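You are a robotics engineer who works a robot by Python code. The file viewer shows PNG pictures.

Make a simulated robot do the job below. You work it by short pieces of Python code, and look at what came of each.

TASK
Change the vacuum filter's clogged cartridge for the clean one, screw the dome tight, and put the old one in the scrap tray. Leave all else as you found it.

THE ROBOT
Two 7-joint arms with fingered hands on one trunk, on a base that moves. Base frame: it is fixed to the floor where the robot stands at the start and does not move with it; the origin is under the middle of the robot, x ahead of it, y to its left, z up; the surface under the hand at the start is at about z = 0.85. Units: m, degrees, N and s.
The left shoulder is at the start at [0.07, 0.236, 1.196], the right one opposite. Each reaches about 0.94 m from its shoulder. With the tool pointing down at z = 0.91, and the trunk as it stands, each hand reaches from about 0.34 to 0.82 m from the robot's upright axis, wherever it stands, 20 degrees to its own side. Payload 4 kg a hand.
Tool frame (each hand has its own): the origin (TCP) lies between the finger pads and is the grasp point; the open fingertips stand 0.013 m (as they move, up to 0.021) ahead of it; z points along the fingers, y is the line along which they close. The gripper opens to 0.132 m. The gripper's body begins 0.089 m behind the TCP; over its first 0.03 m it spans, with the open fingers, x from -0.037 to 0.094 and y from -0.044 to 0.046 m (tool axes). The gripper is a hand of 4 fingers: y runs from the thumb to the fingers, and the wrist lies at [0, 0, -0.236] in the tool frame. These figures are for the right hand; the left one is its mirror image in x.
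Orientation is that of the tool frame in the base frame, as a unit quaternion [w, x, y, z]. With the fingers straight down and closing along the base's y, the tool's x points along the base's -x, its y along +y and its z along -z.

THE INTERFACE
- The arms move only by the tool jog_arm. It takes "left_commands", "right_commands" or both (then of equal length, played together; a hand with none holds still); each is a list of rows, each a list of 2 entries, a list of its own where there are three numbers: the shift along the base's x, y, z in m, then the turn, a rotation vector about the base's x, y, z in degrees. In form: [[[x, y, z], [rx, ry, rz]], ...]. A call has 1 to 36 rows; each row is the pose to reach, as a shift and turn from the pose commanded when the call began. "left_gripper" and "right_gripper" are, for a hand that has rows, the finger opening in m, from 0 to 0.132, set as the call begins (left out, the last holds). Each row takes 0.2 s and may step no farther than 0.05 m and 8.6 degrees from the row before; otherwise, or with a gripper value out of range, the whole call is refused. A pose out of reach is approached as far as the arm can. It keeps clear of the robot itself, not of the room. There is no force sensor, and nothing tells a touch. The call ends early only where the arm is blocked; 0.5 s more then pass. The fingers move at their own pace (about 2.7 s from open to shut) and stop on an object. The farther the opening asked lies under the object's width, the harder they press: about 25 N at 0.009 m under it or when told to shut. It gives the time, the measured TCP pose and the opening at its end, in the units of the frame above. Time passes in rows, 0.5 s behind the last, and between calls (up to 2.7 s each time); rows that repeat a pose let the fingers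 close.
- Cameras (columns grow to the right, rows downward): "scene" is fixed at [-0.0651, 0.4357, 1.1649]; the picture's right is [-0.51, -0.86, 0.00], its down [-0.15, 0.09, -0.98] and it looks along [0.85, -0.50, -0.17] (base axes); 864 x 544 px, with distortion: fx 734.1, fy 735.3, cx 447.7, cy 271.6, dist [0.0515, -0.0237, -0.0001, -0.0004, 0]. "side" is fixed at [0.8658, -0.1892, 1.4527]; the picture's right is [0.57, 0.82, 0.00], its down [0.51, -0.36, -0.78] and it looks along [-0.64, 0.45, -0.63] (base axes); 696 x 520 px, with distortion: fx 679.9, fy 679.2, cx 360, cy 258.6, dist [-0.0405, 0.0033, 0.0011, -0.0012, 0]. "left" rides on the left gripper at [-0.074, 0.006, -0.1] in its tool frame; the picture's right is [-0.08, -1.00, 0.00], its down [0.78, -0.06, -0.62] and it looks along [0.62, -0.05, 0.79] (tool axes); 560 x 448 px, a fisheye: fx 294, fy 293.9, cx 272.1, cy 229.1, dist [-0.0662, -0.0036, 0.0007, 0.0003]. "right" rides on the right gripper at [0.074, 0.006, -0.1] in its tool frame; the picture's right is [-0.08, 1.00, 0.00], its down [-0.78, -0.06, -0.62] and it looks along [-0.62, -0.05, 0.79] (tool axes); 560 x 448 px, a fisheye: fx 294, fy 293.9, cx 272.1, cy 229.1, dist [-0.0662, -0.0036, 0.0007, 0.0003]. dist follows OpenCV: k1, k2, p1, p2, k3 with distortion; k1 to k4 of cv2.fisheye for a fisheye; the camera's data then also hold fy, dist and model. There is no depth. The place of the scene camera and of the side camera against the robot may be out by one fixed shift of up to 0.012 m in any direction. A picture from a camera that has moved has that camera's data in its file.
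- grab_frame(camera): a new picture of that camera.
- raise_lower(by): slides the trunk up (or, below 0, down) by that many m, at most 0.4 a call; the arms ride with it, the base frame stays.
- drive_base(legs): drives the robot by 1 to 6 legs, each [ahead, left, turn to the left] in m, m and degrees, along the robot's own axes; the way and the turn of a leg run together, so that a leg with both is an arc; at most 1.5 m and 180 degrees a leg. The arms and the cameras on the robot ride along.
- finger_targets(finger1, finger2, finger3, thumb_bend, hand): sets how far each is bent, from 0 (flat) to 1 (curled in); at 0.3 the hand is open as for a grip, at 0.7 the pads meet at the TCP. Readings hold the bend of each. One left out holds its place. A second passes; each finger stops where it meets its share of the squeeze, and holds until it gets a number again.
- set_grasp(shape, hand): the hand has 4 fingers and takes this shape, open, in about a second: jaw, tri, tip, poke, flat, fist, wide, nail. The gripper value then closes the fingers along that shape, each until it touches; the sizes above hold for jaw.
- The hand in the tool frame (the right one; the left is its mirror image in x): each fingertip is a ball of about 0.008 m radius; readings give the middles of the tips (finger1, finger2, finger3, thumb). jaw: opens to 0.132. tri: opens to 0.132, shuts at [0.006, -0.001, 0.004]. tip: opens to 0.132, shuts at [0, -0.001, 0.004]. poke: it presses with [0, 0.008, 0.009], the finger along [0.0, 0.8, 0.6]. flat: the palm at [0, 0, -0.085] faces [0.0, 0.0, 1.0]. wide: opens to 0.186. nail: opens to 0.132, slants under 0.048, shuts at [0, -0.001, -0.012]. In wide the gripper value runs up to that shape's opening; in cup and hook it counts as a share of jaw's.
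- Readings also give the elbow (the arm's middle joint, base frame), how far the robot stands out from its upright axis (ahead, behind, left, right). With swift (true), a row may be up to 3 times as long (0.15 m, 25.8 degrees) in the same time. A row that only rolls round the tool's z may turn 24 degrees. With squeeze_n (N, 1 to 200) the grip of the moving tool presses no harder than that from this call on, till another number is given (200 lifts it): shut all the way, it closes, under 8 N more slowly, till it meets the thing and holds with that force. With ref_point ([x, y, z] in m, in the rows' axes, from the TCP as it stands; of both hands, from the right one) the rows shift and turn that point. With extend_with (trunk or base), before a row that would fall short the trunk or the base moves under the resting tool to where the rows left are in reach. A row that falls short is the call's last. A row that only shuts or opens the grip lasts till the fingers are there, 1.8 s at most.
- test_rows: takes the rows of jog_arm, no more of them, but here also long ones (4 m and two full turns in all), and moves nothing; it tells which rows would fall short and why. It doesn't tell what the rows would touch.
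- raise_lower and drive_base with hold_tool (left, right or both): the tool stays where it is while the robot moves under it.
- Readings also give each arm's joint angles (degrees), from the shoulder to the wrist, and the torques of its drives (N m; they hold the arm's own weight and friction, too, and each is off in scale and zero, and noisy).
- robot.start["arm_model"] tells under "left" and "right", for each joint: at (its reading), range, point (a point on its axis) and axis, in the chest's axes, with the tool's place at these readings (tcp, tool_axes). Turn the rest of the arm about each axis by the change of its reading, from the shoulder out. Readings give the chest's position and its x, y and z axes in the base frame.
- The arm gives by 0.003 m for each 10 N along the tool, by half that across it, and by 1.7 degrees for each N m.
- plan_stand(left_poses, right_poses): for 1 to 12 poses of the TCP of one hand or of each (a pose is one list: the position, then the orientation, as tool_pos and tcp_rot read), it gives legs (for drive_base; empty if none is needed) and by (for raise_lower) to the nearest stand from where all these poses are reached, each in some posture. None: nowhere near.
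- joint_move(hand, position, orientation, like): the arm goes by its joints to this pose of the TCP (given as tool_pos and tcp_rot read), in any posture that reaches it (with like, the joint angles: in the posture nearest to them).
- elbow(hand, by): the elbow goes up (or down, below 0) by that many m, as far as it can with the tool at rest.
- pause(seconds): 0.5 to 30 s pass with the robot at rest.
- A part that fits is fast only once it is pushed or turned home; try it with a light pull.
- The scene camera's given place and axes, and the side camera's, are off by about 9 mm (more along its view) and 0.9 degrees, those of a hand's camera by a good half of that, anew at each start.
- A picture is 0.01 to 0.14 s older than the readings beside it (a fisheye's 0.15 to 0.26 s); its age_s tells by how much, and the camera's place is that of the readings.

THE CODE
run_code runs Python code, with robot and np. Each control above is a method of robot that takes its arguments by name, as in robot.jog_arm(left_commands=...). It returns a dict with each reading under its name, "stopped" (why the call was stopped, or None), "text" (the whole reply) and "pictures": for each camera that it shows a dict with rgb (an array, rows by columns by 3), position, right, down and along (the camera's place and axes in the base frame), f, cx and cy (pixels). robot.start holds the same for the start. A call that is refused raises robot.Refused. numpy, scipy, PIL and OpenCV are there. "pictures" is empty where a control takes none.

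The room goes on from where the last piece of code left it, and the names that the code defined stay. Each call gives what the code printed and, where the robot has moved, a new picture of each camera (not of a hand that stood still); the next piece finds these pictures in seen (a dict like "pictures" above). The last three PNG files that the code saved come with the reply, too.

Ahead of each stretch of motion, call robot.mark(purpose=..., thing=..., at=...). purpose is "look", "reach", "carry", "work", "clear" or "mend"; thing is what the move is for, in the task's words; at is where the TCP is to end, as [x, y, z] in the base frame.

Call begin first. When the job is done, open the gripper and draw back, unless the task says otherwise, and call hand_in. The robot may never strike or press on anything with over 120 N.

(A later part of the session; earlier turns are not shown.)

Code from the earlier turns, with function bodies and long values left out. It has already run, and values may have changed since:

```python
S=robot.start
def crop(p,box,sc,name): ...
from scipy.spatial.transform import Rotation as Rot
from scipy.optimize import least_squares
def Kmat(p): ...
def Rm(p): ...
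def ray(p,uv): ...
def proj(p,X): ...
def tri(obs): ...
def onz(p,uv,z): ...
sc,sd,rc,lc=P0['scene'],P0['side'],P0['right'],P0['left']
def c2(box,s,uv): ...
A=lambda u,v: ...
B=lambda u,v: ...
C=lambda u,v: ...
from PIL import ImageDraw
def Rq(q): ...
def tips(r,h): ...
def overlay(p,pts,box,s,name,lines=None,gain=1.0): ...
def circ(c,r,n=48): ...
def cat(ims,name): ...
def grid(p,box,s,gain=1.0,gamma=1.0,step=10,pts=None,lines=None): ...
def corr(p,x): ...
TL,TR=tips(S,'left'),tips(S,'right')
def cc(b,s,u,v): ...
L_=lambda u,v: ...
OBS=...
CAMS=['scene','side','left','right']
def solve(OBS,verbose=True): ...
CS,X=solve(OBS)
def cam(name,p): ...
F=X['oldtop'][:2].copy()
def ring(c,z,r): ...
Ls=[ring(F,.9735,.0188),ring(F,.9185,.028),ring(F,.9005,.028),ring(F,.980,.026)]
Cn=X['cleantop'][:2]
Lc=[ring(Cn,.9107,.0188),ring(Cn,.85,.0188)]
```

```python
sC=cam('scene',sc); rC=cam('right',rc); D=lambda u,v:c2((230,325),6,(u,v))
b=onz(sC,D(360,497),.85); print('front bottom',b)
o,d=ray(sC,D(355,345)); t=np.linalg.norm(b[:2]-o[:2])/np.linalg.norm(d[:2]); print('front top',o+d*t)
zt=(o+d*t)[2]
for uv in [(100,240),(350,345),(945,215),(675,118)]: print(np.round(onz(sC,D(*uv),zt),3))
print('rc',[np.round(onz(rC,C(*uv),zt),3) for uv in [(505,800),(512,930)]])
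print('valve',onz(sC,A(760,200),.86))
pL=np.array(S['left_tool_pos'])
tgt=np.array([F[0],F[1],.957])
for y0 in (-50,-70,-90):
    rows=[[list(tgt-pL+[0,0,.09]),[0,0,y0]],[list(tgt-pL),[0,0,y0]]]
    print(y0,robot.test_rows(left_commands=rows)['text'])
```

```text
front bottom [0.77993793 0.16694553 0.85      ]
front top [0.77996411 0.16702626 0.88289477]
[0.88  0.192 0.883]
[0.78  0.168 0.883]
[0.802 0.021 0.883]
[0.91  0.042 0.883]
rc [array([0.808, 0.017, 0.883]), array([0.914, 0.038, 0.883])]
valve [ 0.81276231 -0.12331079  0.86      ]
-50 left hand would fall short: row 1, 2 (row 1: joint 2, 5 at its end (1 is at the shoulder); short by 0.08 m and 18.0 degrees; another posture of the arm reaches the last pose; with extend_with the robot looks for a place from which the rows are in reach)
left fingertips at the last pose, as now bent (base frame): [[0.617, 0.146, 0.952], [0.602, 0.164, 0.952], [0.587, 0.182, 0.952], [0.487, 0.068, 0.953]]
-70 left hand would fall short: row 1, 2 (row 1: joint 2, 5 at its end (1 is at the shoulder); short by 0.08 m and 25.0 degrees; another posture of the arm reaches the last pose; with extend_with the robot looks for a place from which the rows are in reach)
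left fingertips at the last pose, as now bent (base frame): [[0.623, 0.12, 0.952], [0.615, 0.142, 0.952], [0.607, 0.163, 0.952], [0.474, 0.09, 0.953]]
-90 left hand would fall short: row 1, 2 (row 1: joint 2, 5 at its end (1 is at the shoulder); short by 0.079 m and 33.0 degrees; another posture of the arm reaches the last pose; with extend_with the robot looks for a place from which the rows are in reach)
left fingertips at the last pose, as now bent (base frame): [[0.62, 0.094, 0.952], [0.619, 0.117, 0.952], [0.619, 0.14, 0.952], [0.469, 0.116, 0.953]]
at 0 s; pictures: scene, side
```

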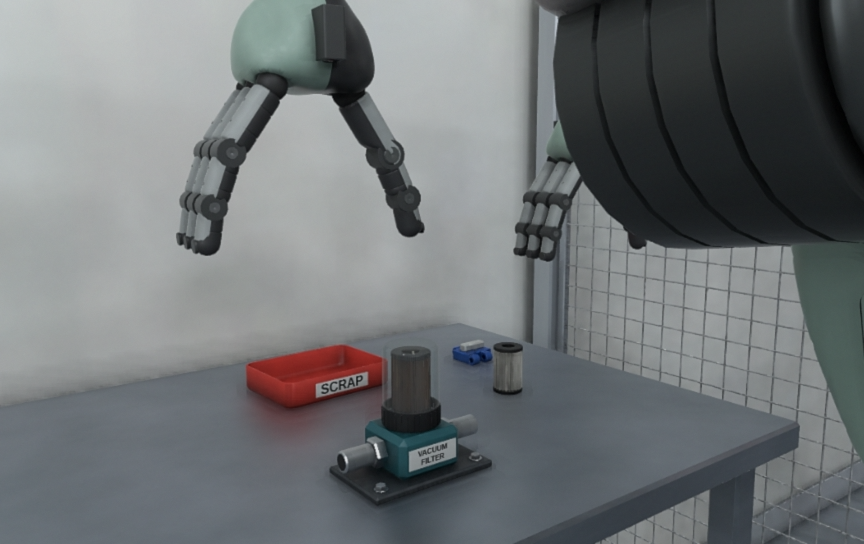

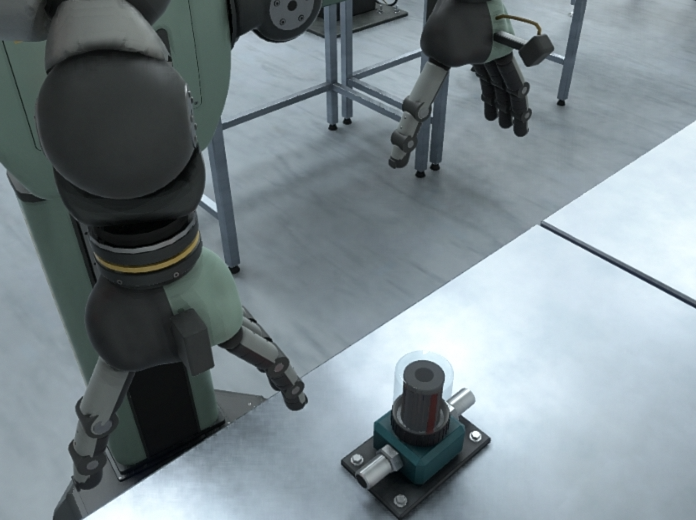

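```python
AM=S['arm_model']
def fk(h,q,chest=None,full=False):
    m=AM[h]; R=np.eye(3); t=np.zeros(3); pts=[]
    for i in range(7):
        a=np.array(m['axis'][i]); a=a/np.linalg.norm(a); p=np.array(m['point'][i])
        pts.append(R@p+t)
        Ri=Rot.from_rotvec(a*np.radians(q[i]-m['at'][i])).as_matrix()
        t=t+R@(p-Ri@p); R=R@Ri
    cp=np.array(S['chest position']) if chest is None else np.array(chest); Rc=np.array(S['chest axes']).T
    P=cp+Rc@(R@np.array(m['tcp'])+t); Rt=Rc@R@np.array(m['tool_axes']).T
    if full: return P,Rt,[cp+Rc@x for x in pts]
    return P,Rt
for h in('left','right'): print(fk(h,S[h+'_joint angles']))
R0=Rot.from_quat([0,1,0,0])
def Ryaw(y): return Rot.from_euler('z',y,degrees=True)*R0
def quat(R): q=R.as_quat(); return [q[3],q[0],q[1],q[2]]
def ik(h,P,R,q0,w=1e-3,chest=None):
    lo,hi=np.array(AM[h]['range']).T
    def r(q):
        p,Rt=fk(h,q,chest); return np.r_[(p-P)*100,Rot.from_matrix(Rt@R.as_matrix().T).as_rotvec()*30,w*(q-q0)]
    s=least_squares(r,np.clip(q0,lo+1e-3,hi-1e-3),bounds=(lo,hi)); return s.x,np.linalg.norm(s.fun[:6])
def sols(h,P,R,n=40,chest=None):
    lo,hi=np.array(AM[h]['range']).T; rng=np.random.default_rng(0); out=[]
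    for i in range(n):
        q,e=ik(h,P,R,rng.uniform(lo,hi),w=1e-4,chest=chest)
        if e<.05: out.append((np.min(np.minimum(q-lo,hi-q)[:6]),q))
    out.sort(key=lambda a:-a[0]); return out
for z in (.957,1.06):
  for m,q in sols('left',np.array([F[0],F[1],z]),Ryaw(0))[:14]: print(z,round(m),np.round(q),np.round(fk('left',q,full=True)[2][3],2))
```

```text
(array([0.40112677, 0.26839792, 1.12108112]), array([[-1.00001706e+00,  1.83453831e-05,  2.59597966e-03],
       [ 1.70439555e-05,  9.99999755e-01,  1.48115180e-03],
       [-2.59535581e-03,  1.48668500e-03, -1.00001582e+00]]))
(array([ 0.54603094, -0.10624397,  1.07086413]), array([[-1.00001353e+00, -1.25639489e-03,  3.03412143e-03],
       [-1.26141803e-03,  9.99999648e-01,  1.34164578e-05],
       [-3.03437616e-03,  7.47875215e-06, -1.00001461e+00]]))
0.957 0 [ 107.   25. -103.   93.  -84.   16. -113.] [0.39 0.35 1.29]
0.957 0 [ 107.   25. -103.   93.  -84.   16. -113.] [0.39 0.35 1.29]
0.957 0 [ 107.   25. -103.   93.  -84.   16. -113.] [0.39 0.35 1.29]
1.06 0 [ 124.   21. -110.   90.  -84.   31. -115.] [0.35 0.34 1.37]
1.06 0 [ 124.   21. -110.   90.  -84.   31. -115.] [0.35 0.34 1.37]
1.06 0 [ 124.   21. -110.   90.  -84.   31. -115.] [0.35 0.34 1.37]
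at 0 s; pictures: none, as the robot has not moved
```

```python
def sweep(h,P,R,chest=None,ext=0):
    lo,hi=np.array(AM[h]['range']).T; lo=lo.copy();hi=hi.copy(); lo[6]=-400;hi[6]=400; lo[4]-=ext; hi[4]+=ext
    out=[]; rng=np.random.default_rng(1)
    seeds=[np.array([107,25,-103,93,-80,16,0.]),np.array([-8,140,28,100,-58,40,0.]),np.array([60,60,-60,93,-70,16,0.]),np.array([60,100,-30,93,-50,16,0.])]
    for j1 in range(-60,171,15):
        for s0 in seeds:
            def r(x):
                p,Rt=fk(h,np.r_[j1,x],chest); return np.r_[(p-P)*100,Rot.from_matrix(Rt@R.as_matrix().T).as_rotvec()*30]
            s=least_squares(r,s0[1:],bounds=(lo[1:],hi[1:]),max_nfev=40)
            if np.linalg.norm(s.fun)<.02:
                q=np.r_[j1,s.x]; out.append(q); break
    return out
import time; t0=time.time()
for q in sweep('left',np.array([F[0],F[1],.957]),Ryaw(0),ext=20): print(np.round(q),np.round(fk('left',q,full=True)[2][3],2))
print(time.time()-t0)
for q in sweep('right',np.array([F[0],F[1],.957]),Ryaw(0),ext=20): print('R',np.round(q),np.round(fk('right',q,full=True)[2][3],2))
```

```text
[  90.   24.  -76.   88. -104.   -1. -116.] [0.4  0.35 1.2 ]
[ 105.   25.  -99.   92.  -87.   13. -113.] [0.39 0.35 1.28]
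[ 120.   21. -122.   96.  -67.   26. -107.] [0.37 0.33 1.35]
[ 135.    8. -147.  101.  -36.   36.  -93.] [0.33 0.27 1.42]
3.5416133403778076
R [ 105.  -14. -101.   57.  -86.   20.   70.] [ 0.39 -0.12  1.28]
R [ 120.  -17. -126.   68.  -57.   42.   89.] [ 0.36 -0.11  1.34]
at 0 s; pictures: none, as the robot has not moved
```

```python
dC=cam('side',sd); lC=cam('left',lc)
print('edge side',[np.round(onz(dC,uv,.85),3) for uv in [(86,519),(306,373),(541,224),(695,122)]])
print('corner scene',onz(sC,(798,425),.85),onz(sC,(530,543),.85))
print('edge left',[np.round(onz(lC,uv,.85),3) for uv in [(99,152),(270,132),(450,141)]])
qd=[0,0,1,0]
for name,lp,rp in [('L dome',[[F[0],F[1],.957]+qd,[F[0],F[1],1.06]+qd],[[F[0],F[1],.957]+qd,[.702,-.11,.895]+qd,[.835,.085,.9]+qd]),
                   ('R dome',[[F[0],F[1],.957]+qd,[.702,-.11,.895]+qd,[.83,.12,.9]+qd],[[F[0],F[1],.957]+qd,[F[0],F[1],1.06]+qd])]:
    try: print(name,robot.plan_stand(left_poses=lp,right_poses=rp)['text'])
    except Exception as e: print(e)
grid(lc,(230,110,450,330),4,gamma=.7,step=20).save('a.png')
grid(sd,(20,330,320,520),4,gamma=.7,step=20).save('b.png')
grid(sc,(520,390,864,544),3.5,gamma=.6,step=20).save('c.png')
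```

```text
edge side [array([ 0.419, -0.196,  0.85 ]), array([0.381, 0.082, 0.85 ]), array([0.331, 0.543, 0.85 ]), array([0.267, 1.059, 0.85 ])]
corner scene [ 0.4282765  -0.33465019  0.85      ] [0.37395968 0.0977208  0.85      ]
edge left [array([0.328, 0.541, 0.85 ]), array([0.36 , 0.273, 0.85 ]), array([ 0.392, -0.005,  0.85 ])]
L dome legs: [[0.225, 0.15, 0.0]]
by: 0.0
R dome legs: [[0.225, -0.075, 0.0]]
by: 0.1
at 0 s; pictures: scene, side, a.png, b.png, c.png
```

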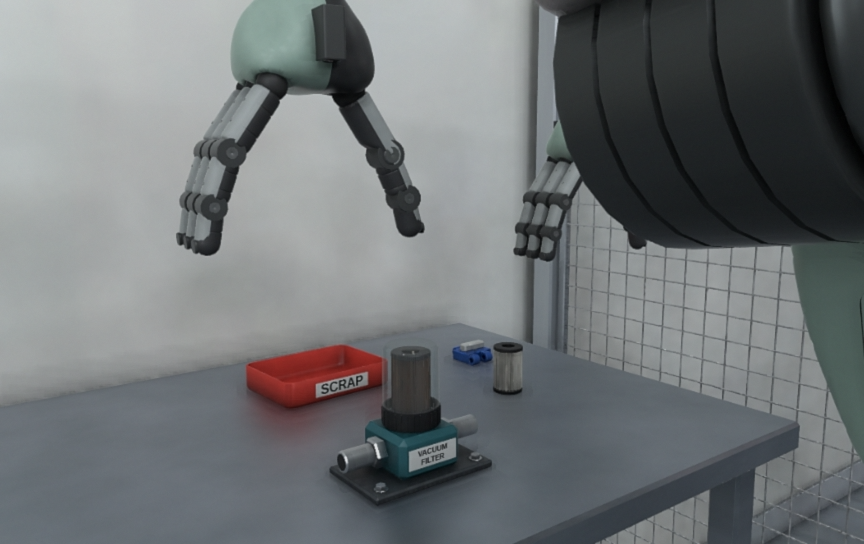

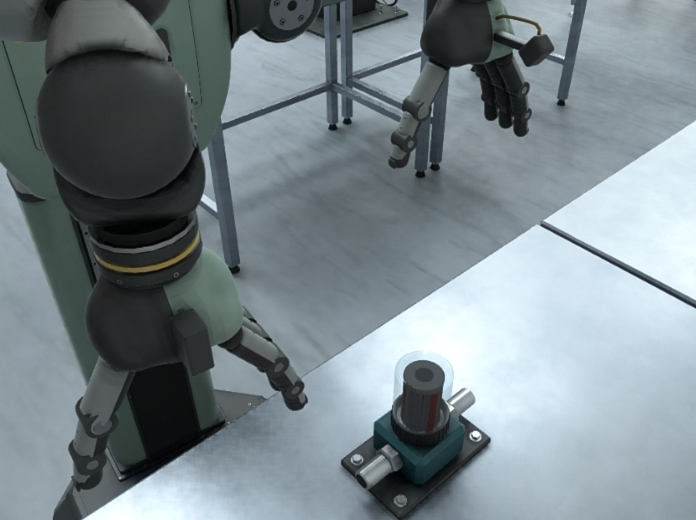

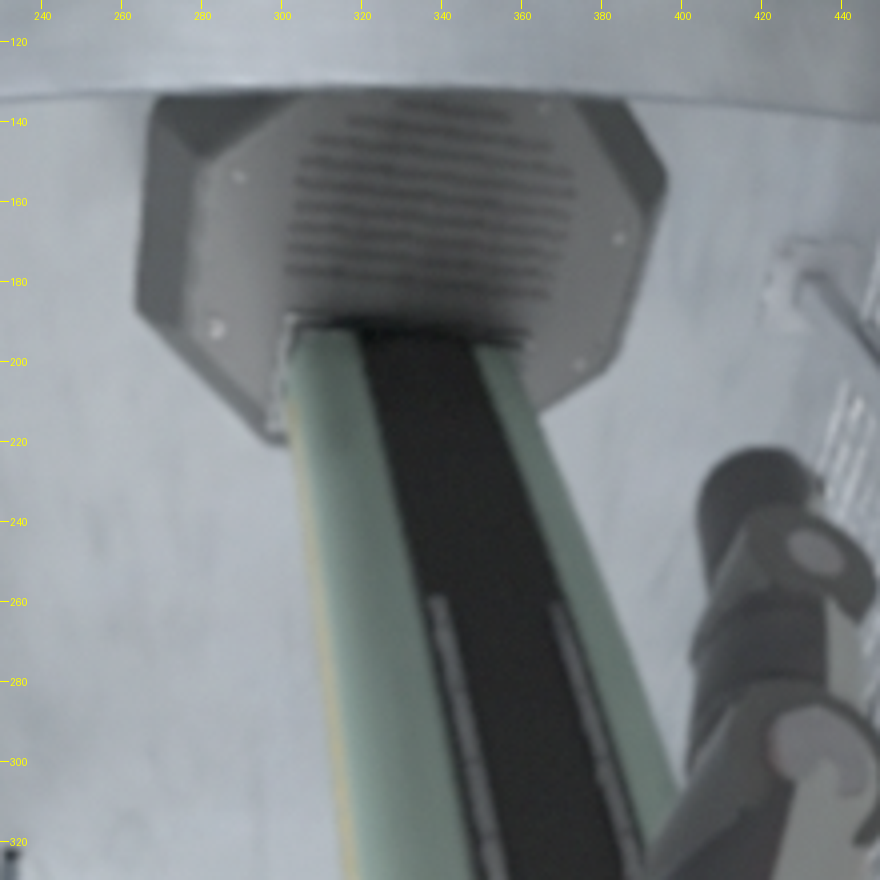

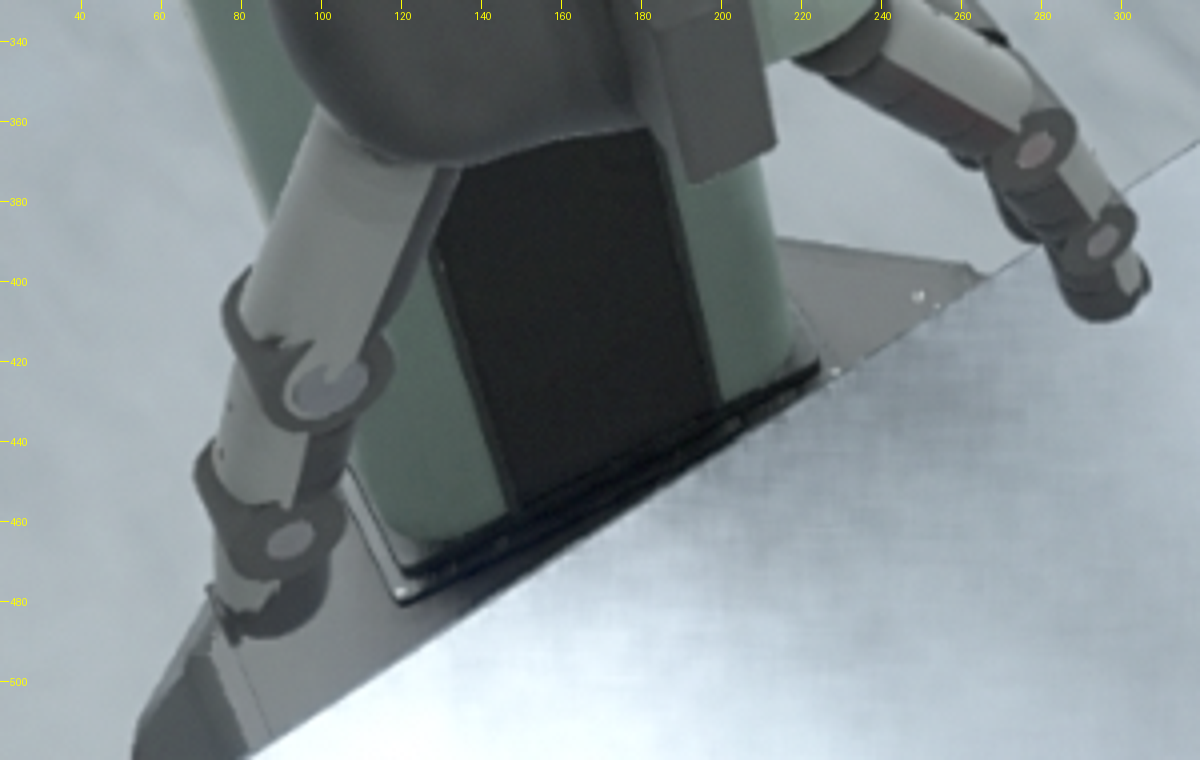

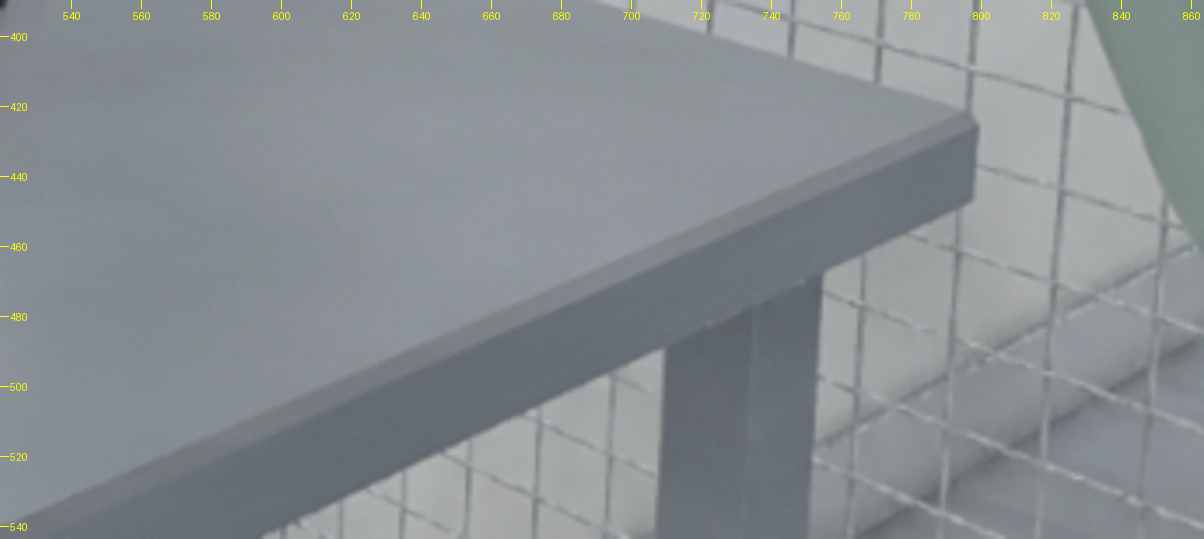

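```python
qL=np.array(S['left_joint angles'])
Ppre=np.array([F[0],F[1],1.04])
qg,e=ik('left',Ppre,Ryaw(-50),np.array([130,18,-125,93,-65,35,-155.]),w=1e-2); print(np.round(qg),e)
for s in np.linspace(0,1,11):
    p,Rt,pts=fk('left',qL+(qg-qL)*s,full=True); print(round(s,1),np.round(p,3),np.round(Rt[:,2],2),'elbow',np.round(pts[3],2),'wrist',np.round(pts[5],2))
def Rtilt(yaw,t): return Rot.from_euler('z',yaw,degrees=True)*Rot.from_euler('y',-t,degrees=True)*R0
pR=np.array(S['right_tool_pos'])
def row(p0,Rc,p,R): return [list(map(float,np.array(p)-p0)),list(map(float,np.degrees((R*Rc.inv()).as_rotvec())))]
for t in (30,35,40,45):
    Rg=Rtilt(22,t)
    way=[([F[0],F[1],1.02],Rg),([F[0],F[1],.955],Rg),([F[0],F[1],1.0],Rg),([.835,.075,.97],Rg),([.835,.075,.897],Rg)]
    print(t,robot.test_rows(right_commands=[row(pR,R0,p,R) for p,R in way])['text'])
```

```text
[ 132.   18. -125.   95.  -67.   37. -158.] 0.0011737075293685232
0.0 [0.401 0.268 1.121] [ 0.  0. -1.] elbow [0.14 0.42 1.48] wrist [0.4  0.27 1.36]
0.1 [0.412 0.333 1.142] [ 0.14 -0.2  -0.97] elbow [0.08 0.49 1.44] wrist [0.38 0.38 1.37]
0.2 [0.417 0.371 1.134] [ 0.24 -0.4  -0.88] elbow [0.04 0.54 1.37] wrist [0.36 0.46 1.34]
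0.3 [0.432 0.37  1.107] [ 0.28 -0.58 -0.76] elbow [0.04 0.57 1.29] wrist [0.36 0.51 1.29]
0.4 [0.455 0.331 1.079] [ 0.24 -0.73 -0.64] elbow [0.08 0.58 1.22] wrist [0.4  0.5  1.23]
0.5 [0.479 0.263 1.06 ] [ 0.13 -0.82 -0.56] elbow [0.15 0.58 1.18] wrist [0.45 0.46 1.19]
0.6 [0.492 0.182 1.05 ] [-0.02 -0.83 -0.55] elbow [0.22 0.55 1.17] wrist [0.5  0.38 1.18]
0.7 [0.492 0.113 1.04 ] [-0.16 -0.75 -0.64] elbow [0.29 0.51 1.2 ] wrist [0.53 0.29 1.19]
0.8 [0.492 0.073 1.026] [-0.22 -0.58 -0.79] elbow [0.34 0.45 1.26] wrist [0.54 0.21 1.21]
0.9 [0.508 0.075 1.018] [-0.17 -0.32 -0.93] elbow [0.35 0.39 1.33] wrist [0.55 0.15 1.24]
1.0 [0.547 0.118 1.04 ] [ 0. -0. -1.] elbow [0.33 0.32 1.41] wrist [0.55 0.12 1.28]
30 right hand would fall short: row 4, 5 (row 4: joint 2, 3 at its end (1 is at the shoulder); short by 0.013 m and 0.0 degrees; the last pose is in reach with the trunk moved by -0.05 m; with extend_with the robot looks for a place from which the rows are in reach)
right fingertips at the last pose, as now bent (base frame): [[0.791, 0.136, 0.882], [0.81, 0.144, 0.893], [0.828, 0.151, 0.905], [0.865, 0.005, 0.894]]
35 every row is in reach
right fingertips at the last pose, as now bent (base frame): [[0.792, 0.137, 0.88], [0.81, 0.144, 0.894], [0.827, 0.151, 0.907], [0.865, 0.005, 0.894]]
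40 every row is in reach
right fingertips at the last pose, as now bent (base frame): [[0.794, 0.137, 0.879], [0.81, 0.144, 0.894], [0.827, 0.151, 0.909], [0.865, 0.006, 0.895]]
45 every row is in reach
right fingertips at the last pose, as now bent (base frame): [[0.795, 0.138, 0.878], [0.811, 0.144, 0.894], [0.826, 0.15, 0.91], [0.866, 0.006, 0.895]]
at 0 s; pictures: scene, side
```

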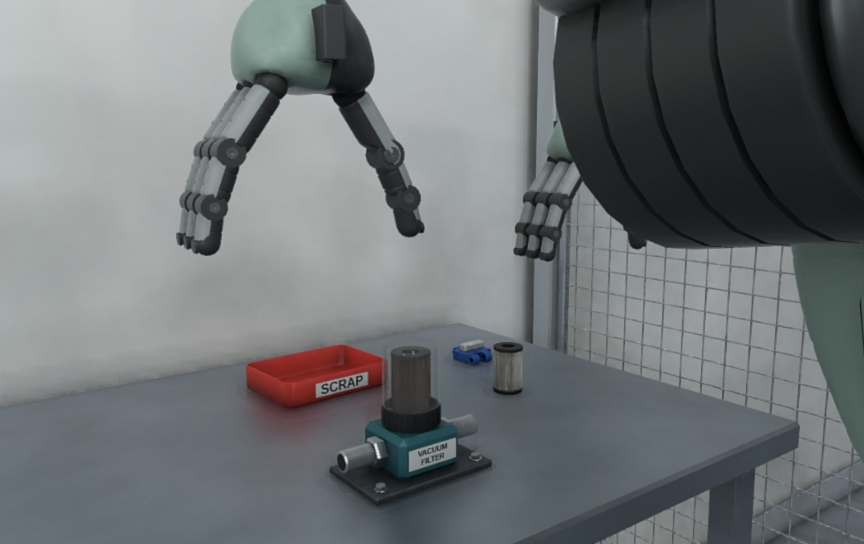

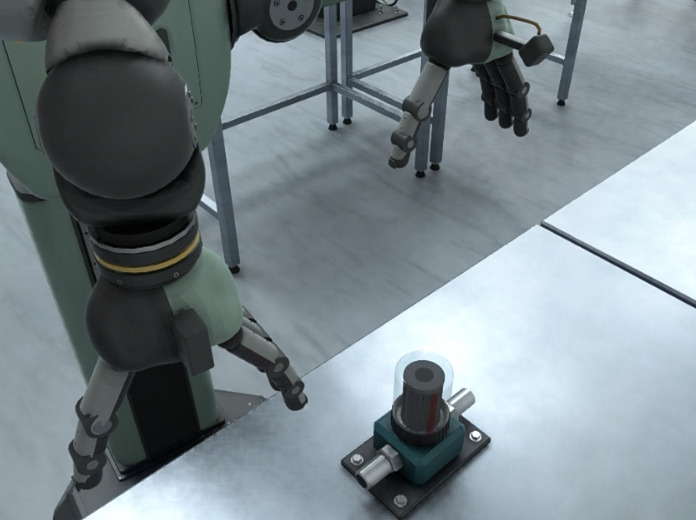

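```python
def show(r,h):
    R=Rq(r[h+'_tcp_rot']); z=R.apply([0,0,1]); y=R.apply([0,1,0])
    print('t',r['time'],h,'pos',r[h+'_tool_pos'],'yaw %.1f'%np.degrees(np.arctan2(-y[0],y[1])),'z',np.round(z,3),'w',r[h+'_grip_width'],'stop',r['stopped'])
    print('   q',r[h+'_joint angles'],'tau',r[h+'_joint torques'],'bend',r[h+'_bend'])
Ppre=np.array([F[0],F[1],1.06])
qg,e=ik('left',Ppre,Ryaw(-50),np.array([132,18,-125,93,-65,38,-158.]),w=1e-2)
robot.mark(purpose='reach',thing='dome',at=[F[0],F[1],.953])
r=robot.joint_move(hand='left',position=[float(v) for v in Ppre],orientation=[float(v) for v in quat(Ryaw(-50))],like=[float(v) for v in qg])
print(r['text'])
```

```text
time: 6.7
left_tool_pos: [0.5484, 0.1184, 1.0592]
left_tcp_rot: [-0.003, 0.423, 0.906, 0.002]
left_grip_width: 0.1312
left_shape: jaw
left_bend: [0.3, 0.3, 0.3, 0.3]
left_fingertips: [[-0.0224, 0.0731, 0.0055], [-0.0001, 0.0737, 0.0049], [0.0228, 0.074, 0.0043], [0.0001, -0.0755, 0.0023]]
left_joint angles: [133.8, 18.0, -124.5, 94.4, -68.7, 39.6, -158.9]
left_joint torques: [19.88, 1.24, 4.74, -3.85, 0.06, -0.04, 0.0]
left_elbow: [0.3262, 0.3167, 1.4178]
right_tool_pos: [0.5483, -0.1071, 1.068]
right_tcp_rot: [-0.002, 0.0, 1.0, 0.0]
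right_grip_width: 0.1318
right_shape: jaw
right_bend: [0.3, 0.3, 0.3, 0.3]
right_fingertips: [[0.0234, 0.0742, 0.0049], [-0.0001, 0.0744, 0.0054], [-0.0236, 0.0737, 0.005], [-0.0003, -0.0748, 0.004]]
right_joint angles: [125.2, 19.8, -110.0, 89.5, -83.7, 32.7, 65.7]
right_joint torques: [18.13, -3.63, 5.84, -7.6, -0.19, -0.08, 0.32]
right_elbow: [0.3508, -0.3267, 1.3822]
trunk travel left (down, up): [-0.675, 0.265]
robot x, y, heading: [-0.0002, 0.0003, 0.1]
stands out: [0.631, 0.288, 0.397, 0.402]
chest position: [0.005, 0.001, 1.1968]
chest axes: [[1.0, 0.0, -0.0039], [0.0, 1.0, 0.0], [0.0039, 0.0, 1.0]]
at 7 s; pictures: scene, left, side
```

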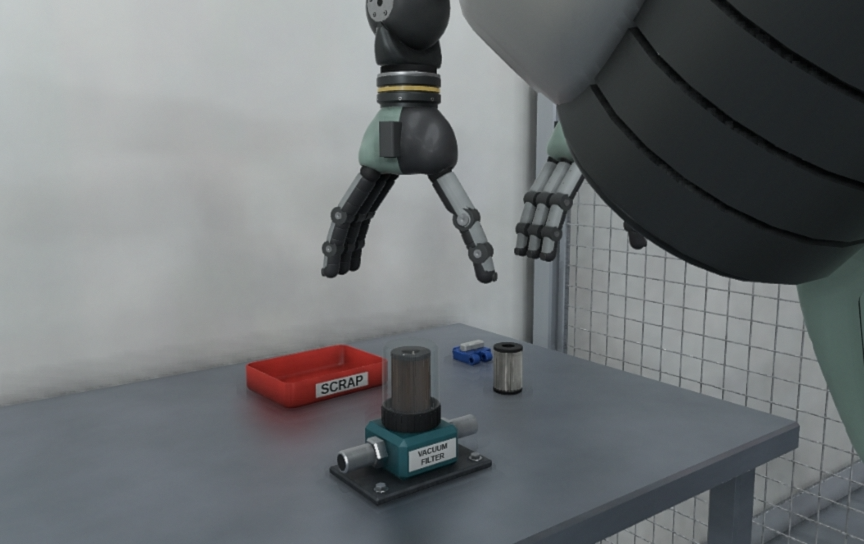

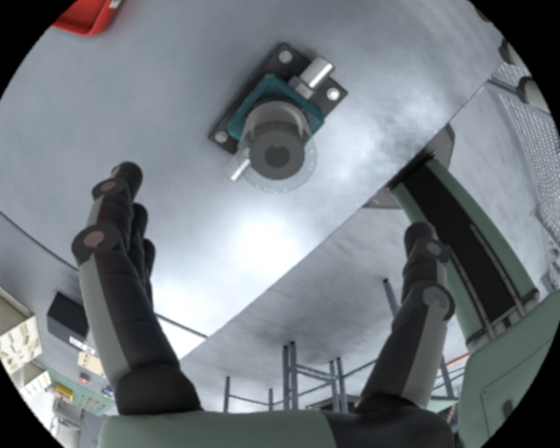

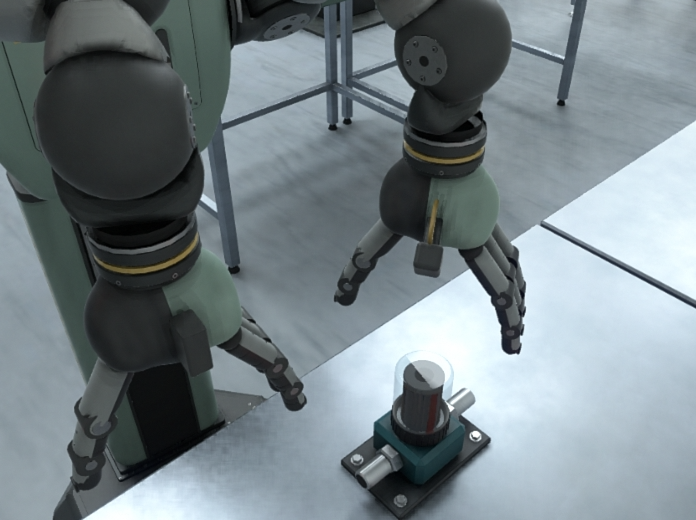

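```python
r1=r; P1=dict(seen); T1=tips(r1,'left')
Ls=[ring(F,.9735,.0198),ring(F,.9735,.009),ring(F,.9185,.030),ring(F,.978,.0285)]
grid(cam('left',P1['left']),(200,35,355,200),6,gamma=.8,lines=Ls,pts=[X['b--'],X['b+-'],X['b-+']]).save('a.png')
cat([grid(cam('scene',P1['scene']),(310,235,380,295),8,gamma=.6,pts=T1),grid(cam('scene',P1['scene']),(455,235,515,295),8,gamma=.6,pts=T1)],'b.png')
cat([grid(cam('side',P1['side']),(320,260,380,320),8,gamma=.6,pts=T1),grid(cam('side',P1['side']),(480,290,540,365),8,gamma=.6,pts=T1)],'c.png')
```

```text
at 7 s; pictures: a.png, b.png, c.png
```

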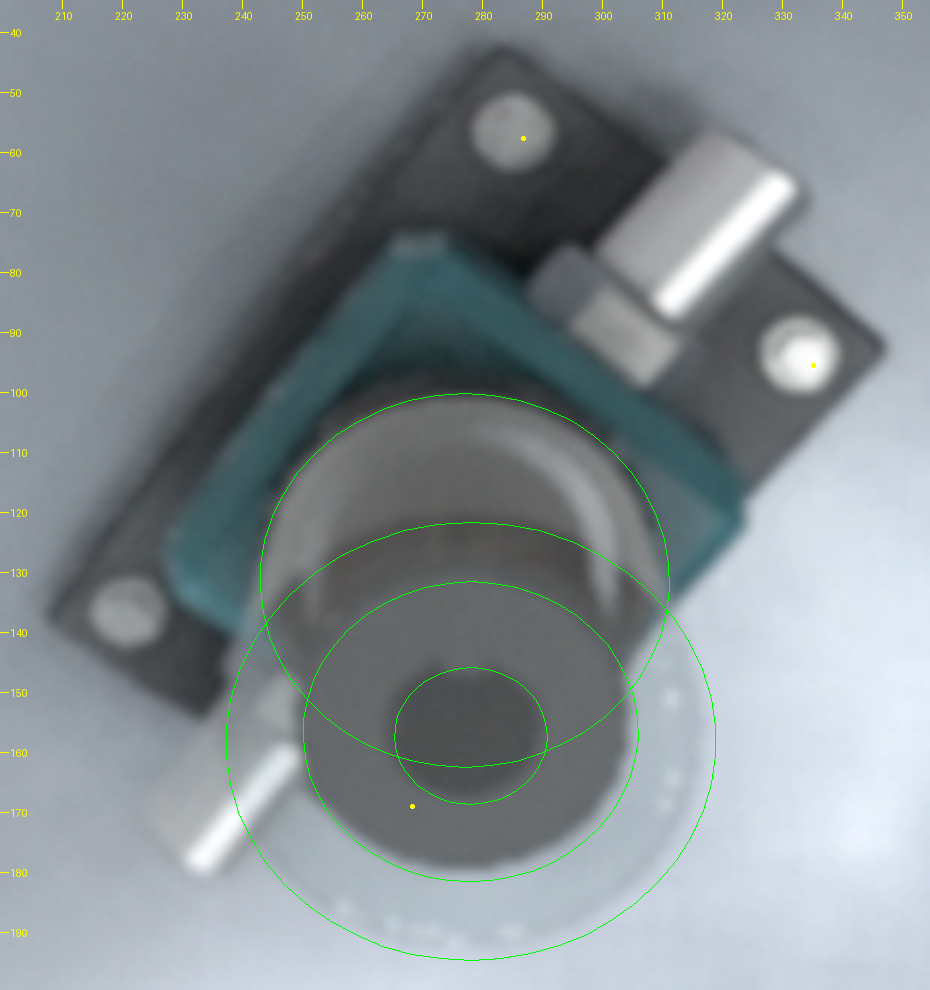

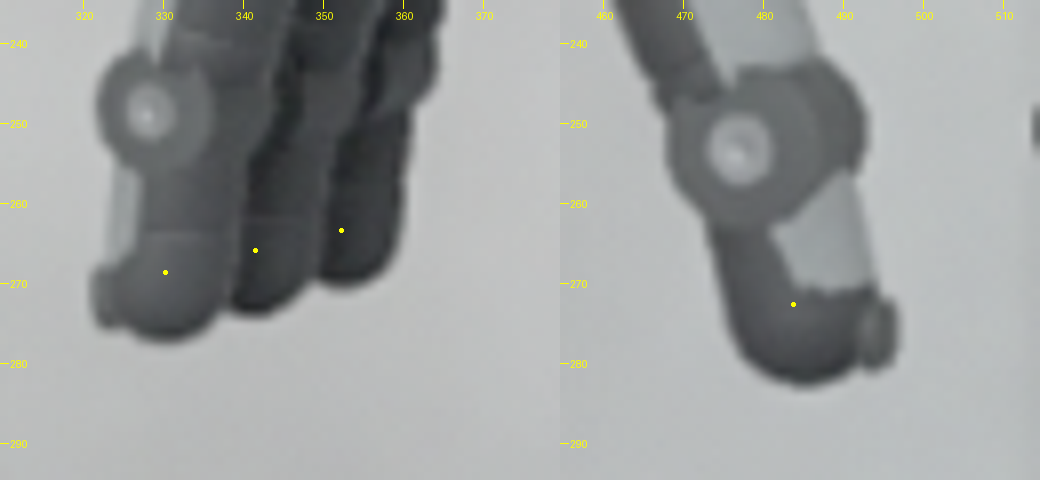

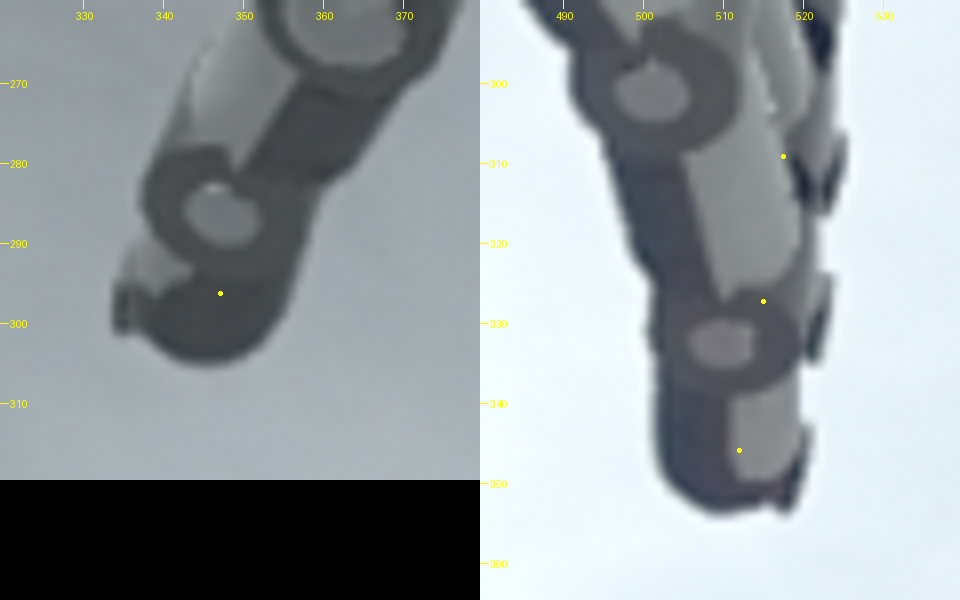

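```python
l1,s1,d1=P1['left'],P1['scene'],P1['side']
OBS+=[('left',l1,(276.7,154.9),'oldtop',.7),('left',l1,(285.3,57.3),'b+-',.8),('left',l1,(333.6,94.6),'b--',.8),('left',l1,(221.3,137.2),'b++',.8),('side',sd,B(730,501),'b++',.7),
('scene',s1,(330.3,269.3),T1[0],1.),('scene',s1,(341.3,266.7),T1[1],1.),('scene',s1,(352.4,263.5),T1[2],1.),('scene',s1,(485,274),T1[3],1.2),
('side',d1,(345.6,295.8),T1[3],1.2),('side',d1,(510.6,344.5),T1[0],1.2)]
CS,X=solve(OBS)
F=X['oldtop'][:2].copy()
cmd={'left':(Ppre.copy(),Ryaw(-50)),'right':(np.array(S['right_tool_pos']),R0)}
G=np.array([F[0],F[1],.953])
way=[(G,Ryaw(-55))]+[(G,Ryaw(y)) for y in (0,60,120,180,240,260,270,275,280)]
print(robot.test_rows(left_commands=[row(*cmd['left'],p,R) for p,R in way])['text'])
```

```text
scene [ -3.2  -6.8 -15.4] [ 0.32  0.14 -0.21]
side [ 7.3 -4.9 -7.6] [0.46 0.19 0.37]
left [ -5.   -6.  -11.3] [ 0.07  0.11 -0.09]
right [ 1.6 -0.3 -3.8] [-0.5  -0.06  0.57]
b++ [0.5731 0.1773 0.862 ] [1.6 2.1 3.9]
b+- [0.5868 0.0646 0.8618] [0.9 0.9 1.8]
b-+ [0.5091 0.1701 0.8626] [1.2 1.  1.3]
b-- [0.5229 0.0565 0.8627] [0.8 0.7 1.1]
cleantop [ 0.7021 -0.1103  0.9116] [2.1 1.1 1.8]
oldtop [0.5488 0.1171 0.9736] [0.6 0.6 0.7]
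pc-- [0.5129 0.0435 0.8563] [1.1 0.9 1.3]
pipe+ [0.5391 0.1966 0.8791] [2.  1.2 1.6]
pipe- [0.5583 0.0375 0.8811] [1.  1.  1.8]
[('scene', 'tip', [21.7, -5.4]), ('scene', 'tip', [-22.3, 5.7])]
left hand would fall short: row 5, 6, 7, 8, 9 (row 5: joint 3, 7 at its end (1 is at the shoulder); short by 0.002 m and 100.0 degrees; another posture of the arm reaches the last pose; with extend_with the robot looks for a place from which the rows are in reach)
left fingertips at the last pose, as now bent (base frame): [[0.625, 0.107, 0.948], [0.622, 0.13, 0.948], [0.618, 0.153, 0.948], [0.474, 0.104, 0.95]]
at 7 s; pictures: scene, side
```

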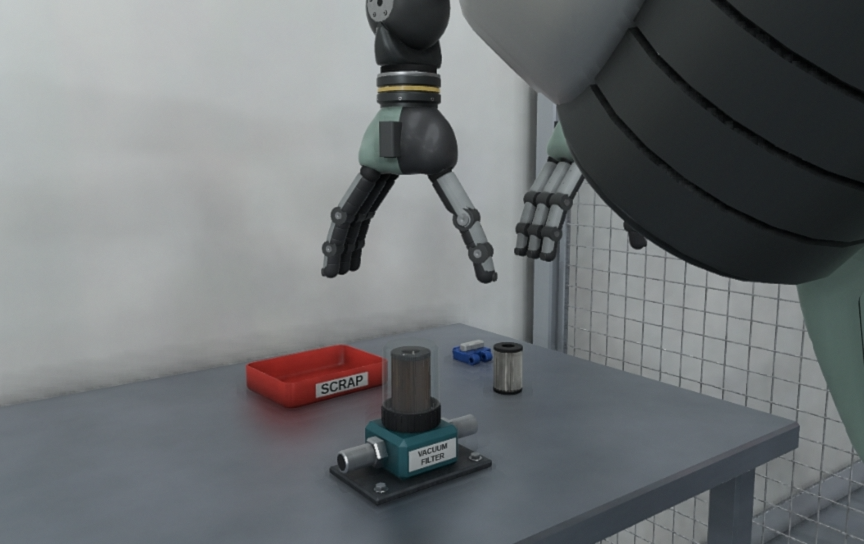

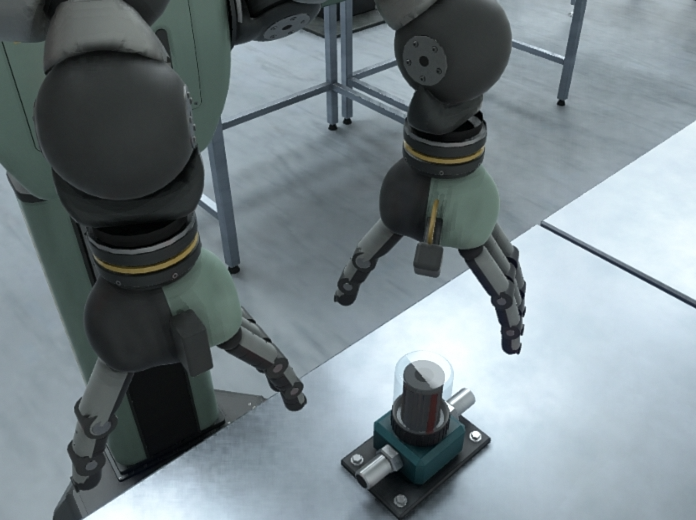

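```python
OBS=[o for o in OBS if not(o[1] is s1)]
OBS+=[('scene',s1,(330.3,269.3),T1[2],1.),('scene',s1,(341.3,266.7),T1[1],1.),('scene',s1,(352.4,263.5),T1[0],1.),('scene',s1,(485,274),T1[3],1.2)]
CS,X=solve(OBS)
F=X['oldtop'][:2].copy()
G=np.array([F[0],F[1],.953]); d=[float(v) for v in G-Ppre]
print(robot.test_rows(left_commands=[[d,[0,0,y+50]] for y in (-55,0,60,120,180,240,260,270,275,280)])['text'])
```

```text
scene [ -2.7  -7.5 -15.5] [ 0.27  0.09 -0.24]
side [ 7.3 -5.  -7.6] [0.46 0.19 0.36]
left [ -5.   -6.  -11.3] [ 0.06  0.11 -0.1 ]
right [ 1.6 -0.3 -3.8] [-0.5  -0.06  0.56]
b++ [0.573  0.1774 0.8619] [1.6 2.1 3.8]
b+- [0.5868 0.0646 0.8617] [0.8 0.9 1.7]
b-+ [0.5091 0.1701 0.8625] [1.2 0.9 1.2]
b-- [0.5229 0.0566 0.8625] [0.8 0.7 1. ]
cleantop [ 0.7025 -0.1103  0.9112] [2.1 1.1 1.7]
oldtop [0.5488 0.1172 0.9735] [0.5 0.6 0.7]
pc-- [0.5129 0.0435 0.8562] [1.  0.9 1.2]
pipe+ [0.539  0.1967 0.879 ] [2.  1.2 1.5]
pipe- [0.5583 0.0376 0.881 ] [0.9 1.  1.8]
[]
every row is in reach
left fingertips at the last pose, as now bent (base frame): [[0.625, 0.107, 0.948], [0.622, 0.13, 0.948], [0.618, 0.153, 0.948], [0.474, 0.104, 0.95]]
at 7 s; pictures: scene, side
```

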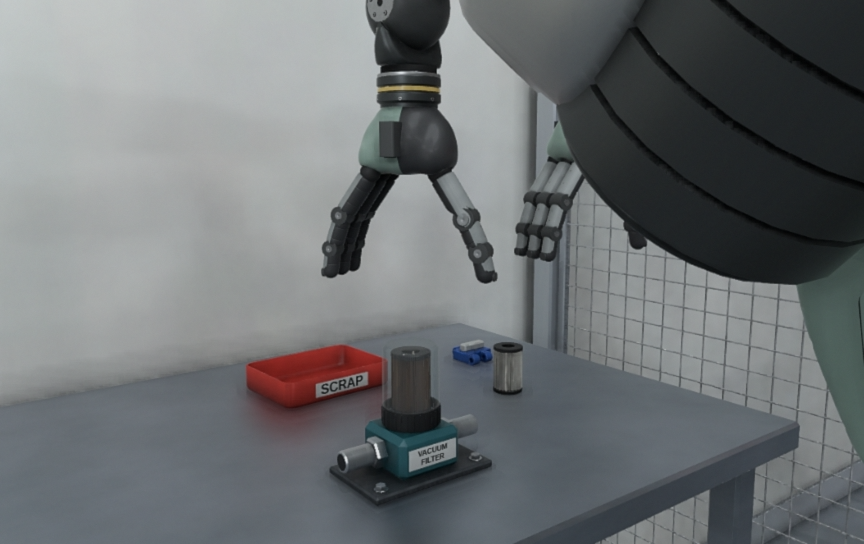

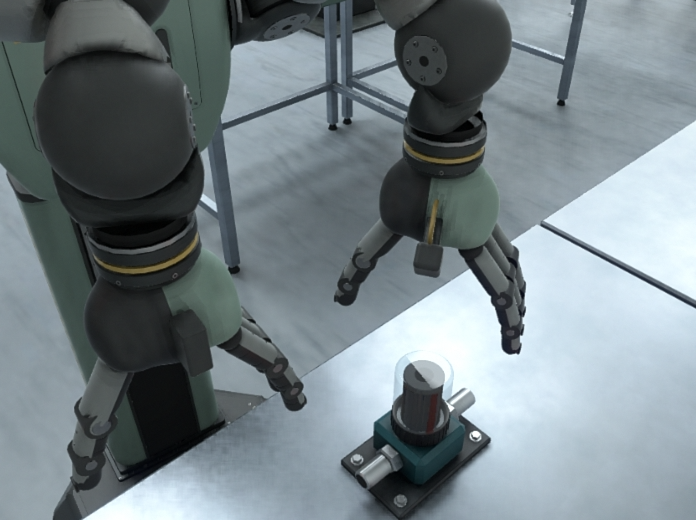

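```python
from scipy.spatial.transform import Slerp
def path(h,way,v=.035,w=7.5,ease=True):
    """rows through waypoints [(p,R)], smooth start and stop"""
    p0,Rc=cmd[h]; Ps=[p0]+[np.array(p,float) for p,_ in way]; Rs=[Rc]+[R for _,R in way]
    seg=[max(np.linalg.norm(Ps[i+1]-Ps[i])/v,np.degrees((Rs[i+1]*Rs[i].inv()).magnitude())/w,1e-6) for i in range(len(way))]
    cum=np.r_[0,np.cumsum(seg)]; Ltot=cum[-1]
    n=max(1,int(np.ceil(Ltot+(1.5 if ease and Ltot>1 else 0))))
    wts=np.ones(n)
    if ease and n>=3: wts[0]=.55; wts[-1]=.35
    if ease and n>=5: wts[-2]=.75
    s=np.cumsum(wts)/wts.sum()*Ltot; s[-1]=Ltot
    sl=Slerp(cum,Rot.concatenate(Rs)); out=[]
    for x in s:
        x=min(x,Ltot); p=np.array([np.interp(x,cum,[q[k] for q in Ps]) for k in range(3)]); out.append((p,sl(x)))
    return out
LOG=[]
def play(L=None,R=None,lg=None,rg=None,test=False,**kw):
    a={}
    n=max(len(L or []),len(R or []))
    for h,poses,g in(('left',L,lg),('right',R,rg)):
        if poses:
            poses=list(poses)+[poses[-1]]*(n-len(poses))
            a[h+'_commands']=[row(*cmd[h],p,Rr) for p,Rr in poses]
            if g is not None and not test: a[h+'_gripper']=g
    if test: return robot.test_rows(**a)['text']
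    r=robot.jog_arm(**a,**kw); LOG.append(r)
    for h,poses in(('left',L),('right',R)):
        if poses:
            cmd[h]=(np.array(poses[-1][0]),poses[-1][1]); show(r,h)
    if r['stopped']: print('STOPPED',r['text'])
    return r
r=play(L=path('left',[(G,Ryaw(-55))],v=.03),lg=.08)
r=play(L=[cmd['left']],lg=0.0)
print(r['text'])
```

```text
t 9.0 left pos [0.5484, 0.1172, 0.9545] yaw -55.2 z [-0.003 -0.001 -1.   ] w 0.0807 stop None
   q [123.5, 18.9, -126.8, 97.9, -61.2, 27.9, -159.4] tau [20.31, -0.13, 5.01, -2.94, -0.01, 0.01, -0.04] bend [0.46, 0.46, 0.46, 0.45]
t 11.1 left pos [0.548, 0.1171, 0.9542] yaw -55.2 z [-0.004  0.002 -1.   ] w 0.0468 stop None
   q [123.5, 18.9, -126.8, 97.9, -61.2, 27.9, -159.4] tau [20.7, 0.11, 5.1, -3.28, 0.06, -0.25, 0.01] bend [0.58, 0.54, 0.59, 0.55]
time: 11.1
left_tool_pos: [0.548, 0.1171, 0.9542]
left_tcp_rot: [-0.002, 0.463, 0.886, 0.0]
left_grip_width: 0.0468
left_shape: jaw
left_bend: [0.58, 0.54, 0.59, 0.55]
left_fingertips: [[-0.0233, 0.0268, 0.0048], [0.0002, 0.0346, 0.0053], [0.0237, 0.0271, 0.0045], [-0.0009, -0.0346, 0.0034]]
left_joint angles: [123.5, 18.9, -126.8, 97.9, -61.2, 27.9, -159.4]
left_joint torques: [20.7, 0.11, 5.1, -3.28, 0.06, -0.25, 0.01]
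left_elbow: [0.361, 0.3255, 1.3675]
right_tool_pos: [0.5485, -0.1071, 1.068]
right_tcp_rot: [-0.002, 0.0, 1.0, 0.0]
right_grip_width: 0.1318
right_shape: jaw
right_bend: [0.3, 0.3, 0.3, 0.3]
right_fingertips: [[0.0234, 0.0742, 0.0049], [-0.0001, 0.0744, 0.0054], [-0.0236, 0.0737, 0.005], [-0.0003, -0.0748, 0.004]]
right_joint angles: [125.2, 19.8, -110.0, 89.5, -83.7, 32.7, 65.7]
right_joint torques: [18.19, -4.22, 5.99, -7.54, -0.25, -0.07, 0.35]
right_elbow: [0.3508, -0.3267, 1.3822]
left joints allow a turn about the tool's z of: [20.0, -340.0]
trunk travel left (down, up): [-0.675, 0.265]
robot x, y, heading: [-0.0002, 0.0003, 0.1]
stands out: [0.621, 0.288, 0.402, 0.402]
chest position: [0.0052, 0.001, 1.1968]
chest axes: [[1.0, 0.0, -0.004], [0.0, 1.0, 0.0], [0.004, 0.0, 1.0]]
at 11 s; pictures: scene, left, side
```

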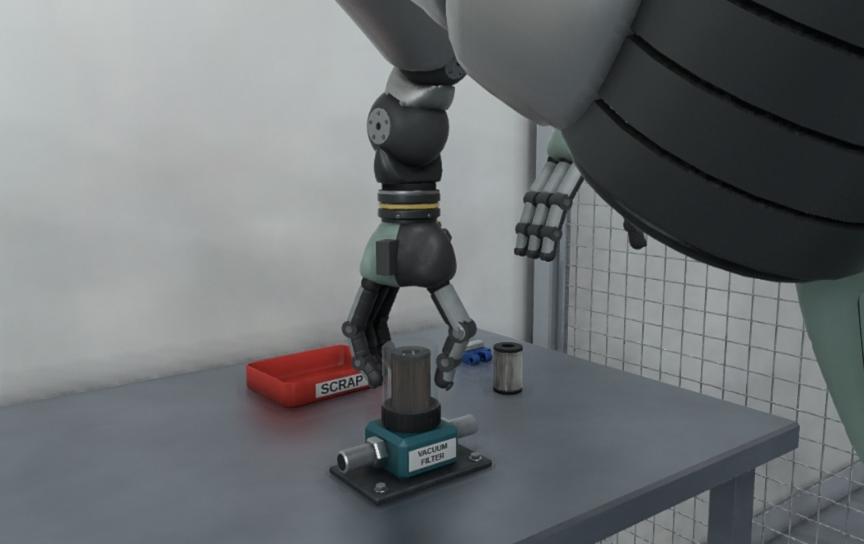

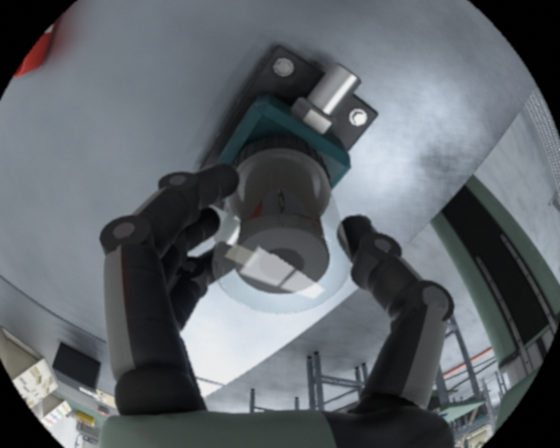

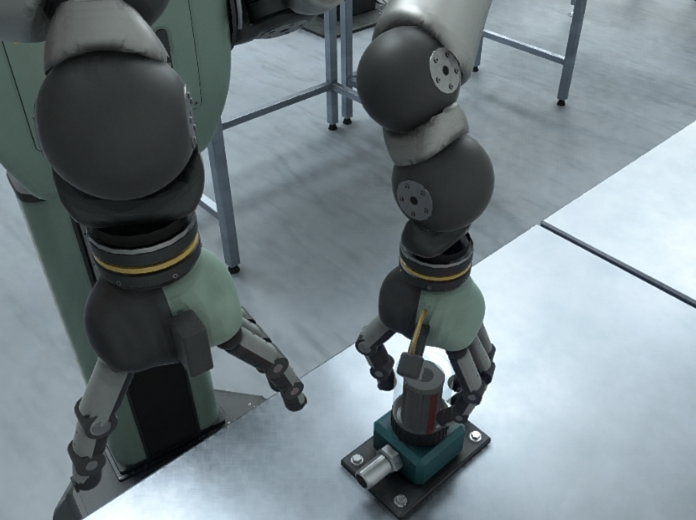

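```python
yawL=-55.
def roll(dy,step=18,start=(5,11),dz=0.,test=False,**kw):
    global yawL
    sg=np.sign(dy); tot=abs(dy); a=[]; x=0
    for s in start:
        if x+s<tot: x+=s; a.append(x)
    rem=tot-x; last=min(6,rem); n=int(np.ceil((rem-last)/step))
    a+=[x+(rem-last)*(i+1)/n for i in range(n)]+[tot]
    rows=[[[0.,0.,float(dz*v/tot)],[0.,0.,float(sg*v)]] for v in a]
    if test: return robot.test_rows(left_commands=rows)['text']
    r=robot.jog_arm(left_commands=rows,**kw); LOG.append(r)
    yawL+=dy; cmd['left']=(cmd['left'][0]+[0,0,dz],Ryaw(yawL)); show(r,'left'); print('   cmd yaw',yawL,'cmd z %.4f'%cmd['left'][0][2],r['left_fingertips'])
    if r['stopped']: print(r['text'])
    return r
Pg=dict(seen)
robot.mark(purpose='work',thing='dome',at=[float(v) for v in G])
r=roll(130,step=16,start=(3,5,7,10,13))
```

```text
t 14.0 left pos [0.5487, 0.1174, 0.9544] yaw 75.6 z [ 0.002  0.001 -1.   ] w 0.0463 stop None
   q [116.5, 22.3, -116.0, 96.1, -72.2, 22.4, -32.8] tau [19.48, 0.69, 5.68, -1.51, -0.48, 0.61, 0.05] bend [0.59, 0.54, 0.59, 0.55]
   cmd yaw 75.0 cmd z 0.9530 [[-0.0233, 0.0268, 0.0048], [0.0003, 0.034, 0.0052], [0.0222, 0.0259, 0.0053], [-0.0002, -0.0334, 0.0032]]
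at 14 s; pictures: scene, left, side
```

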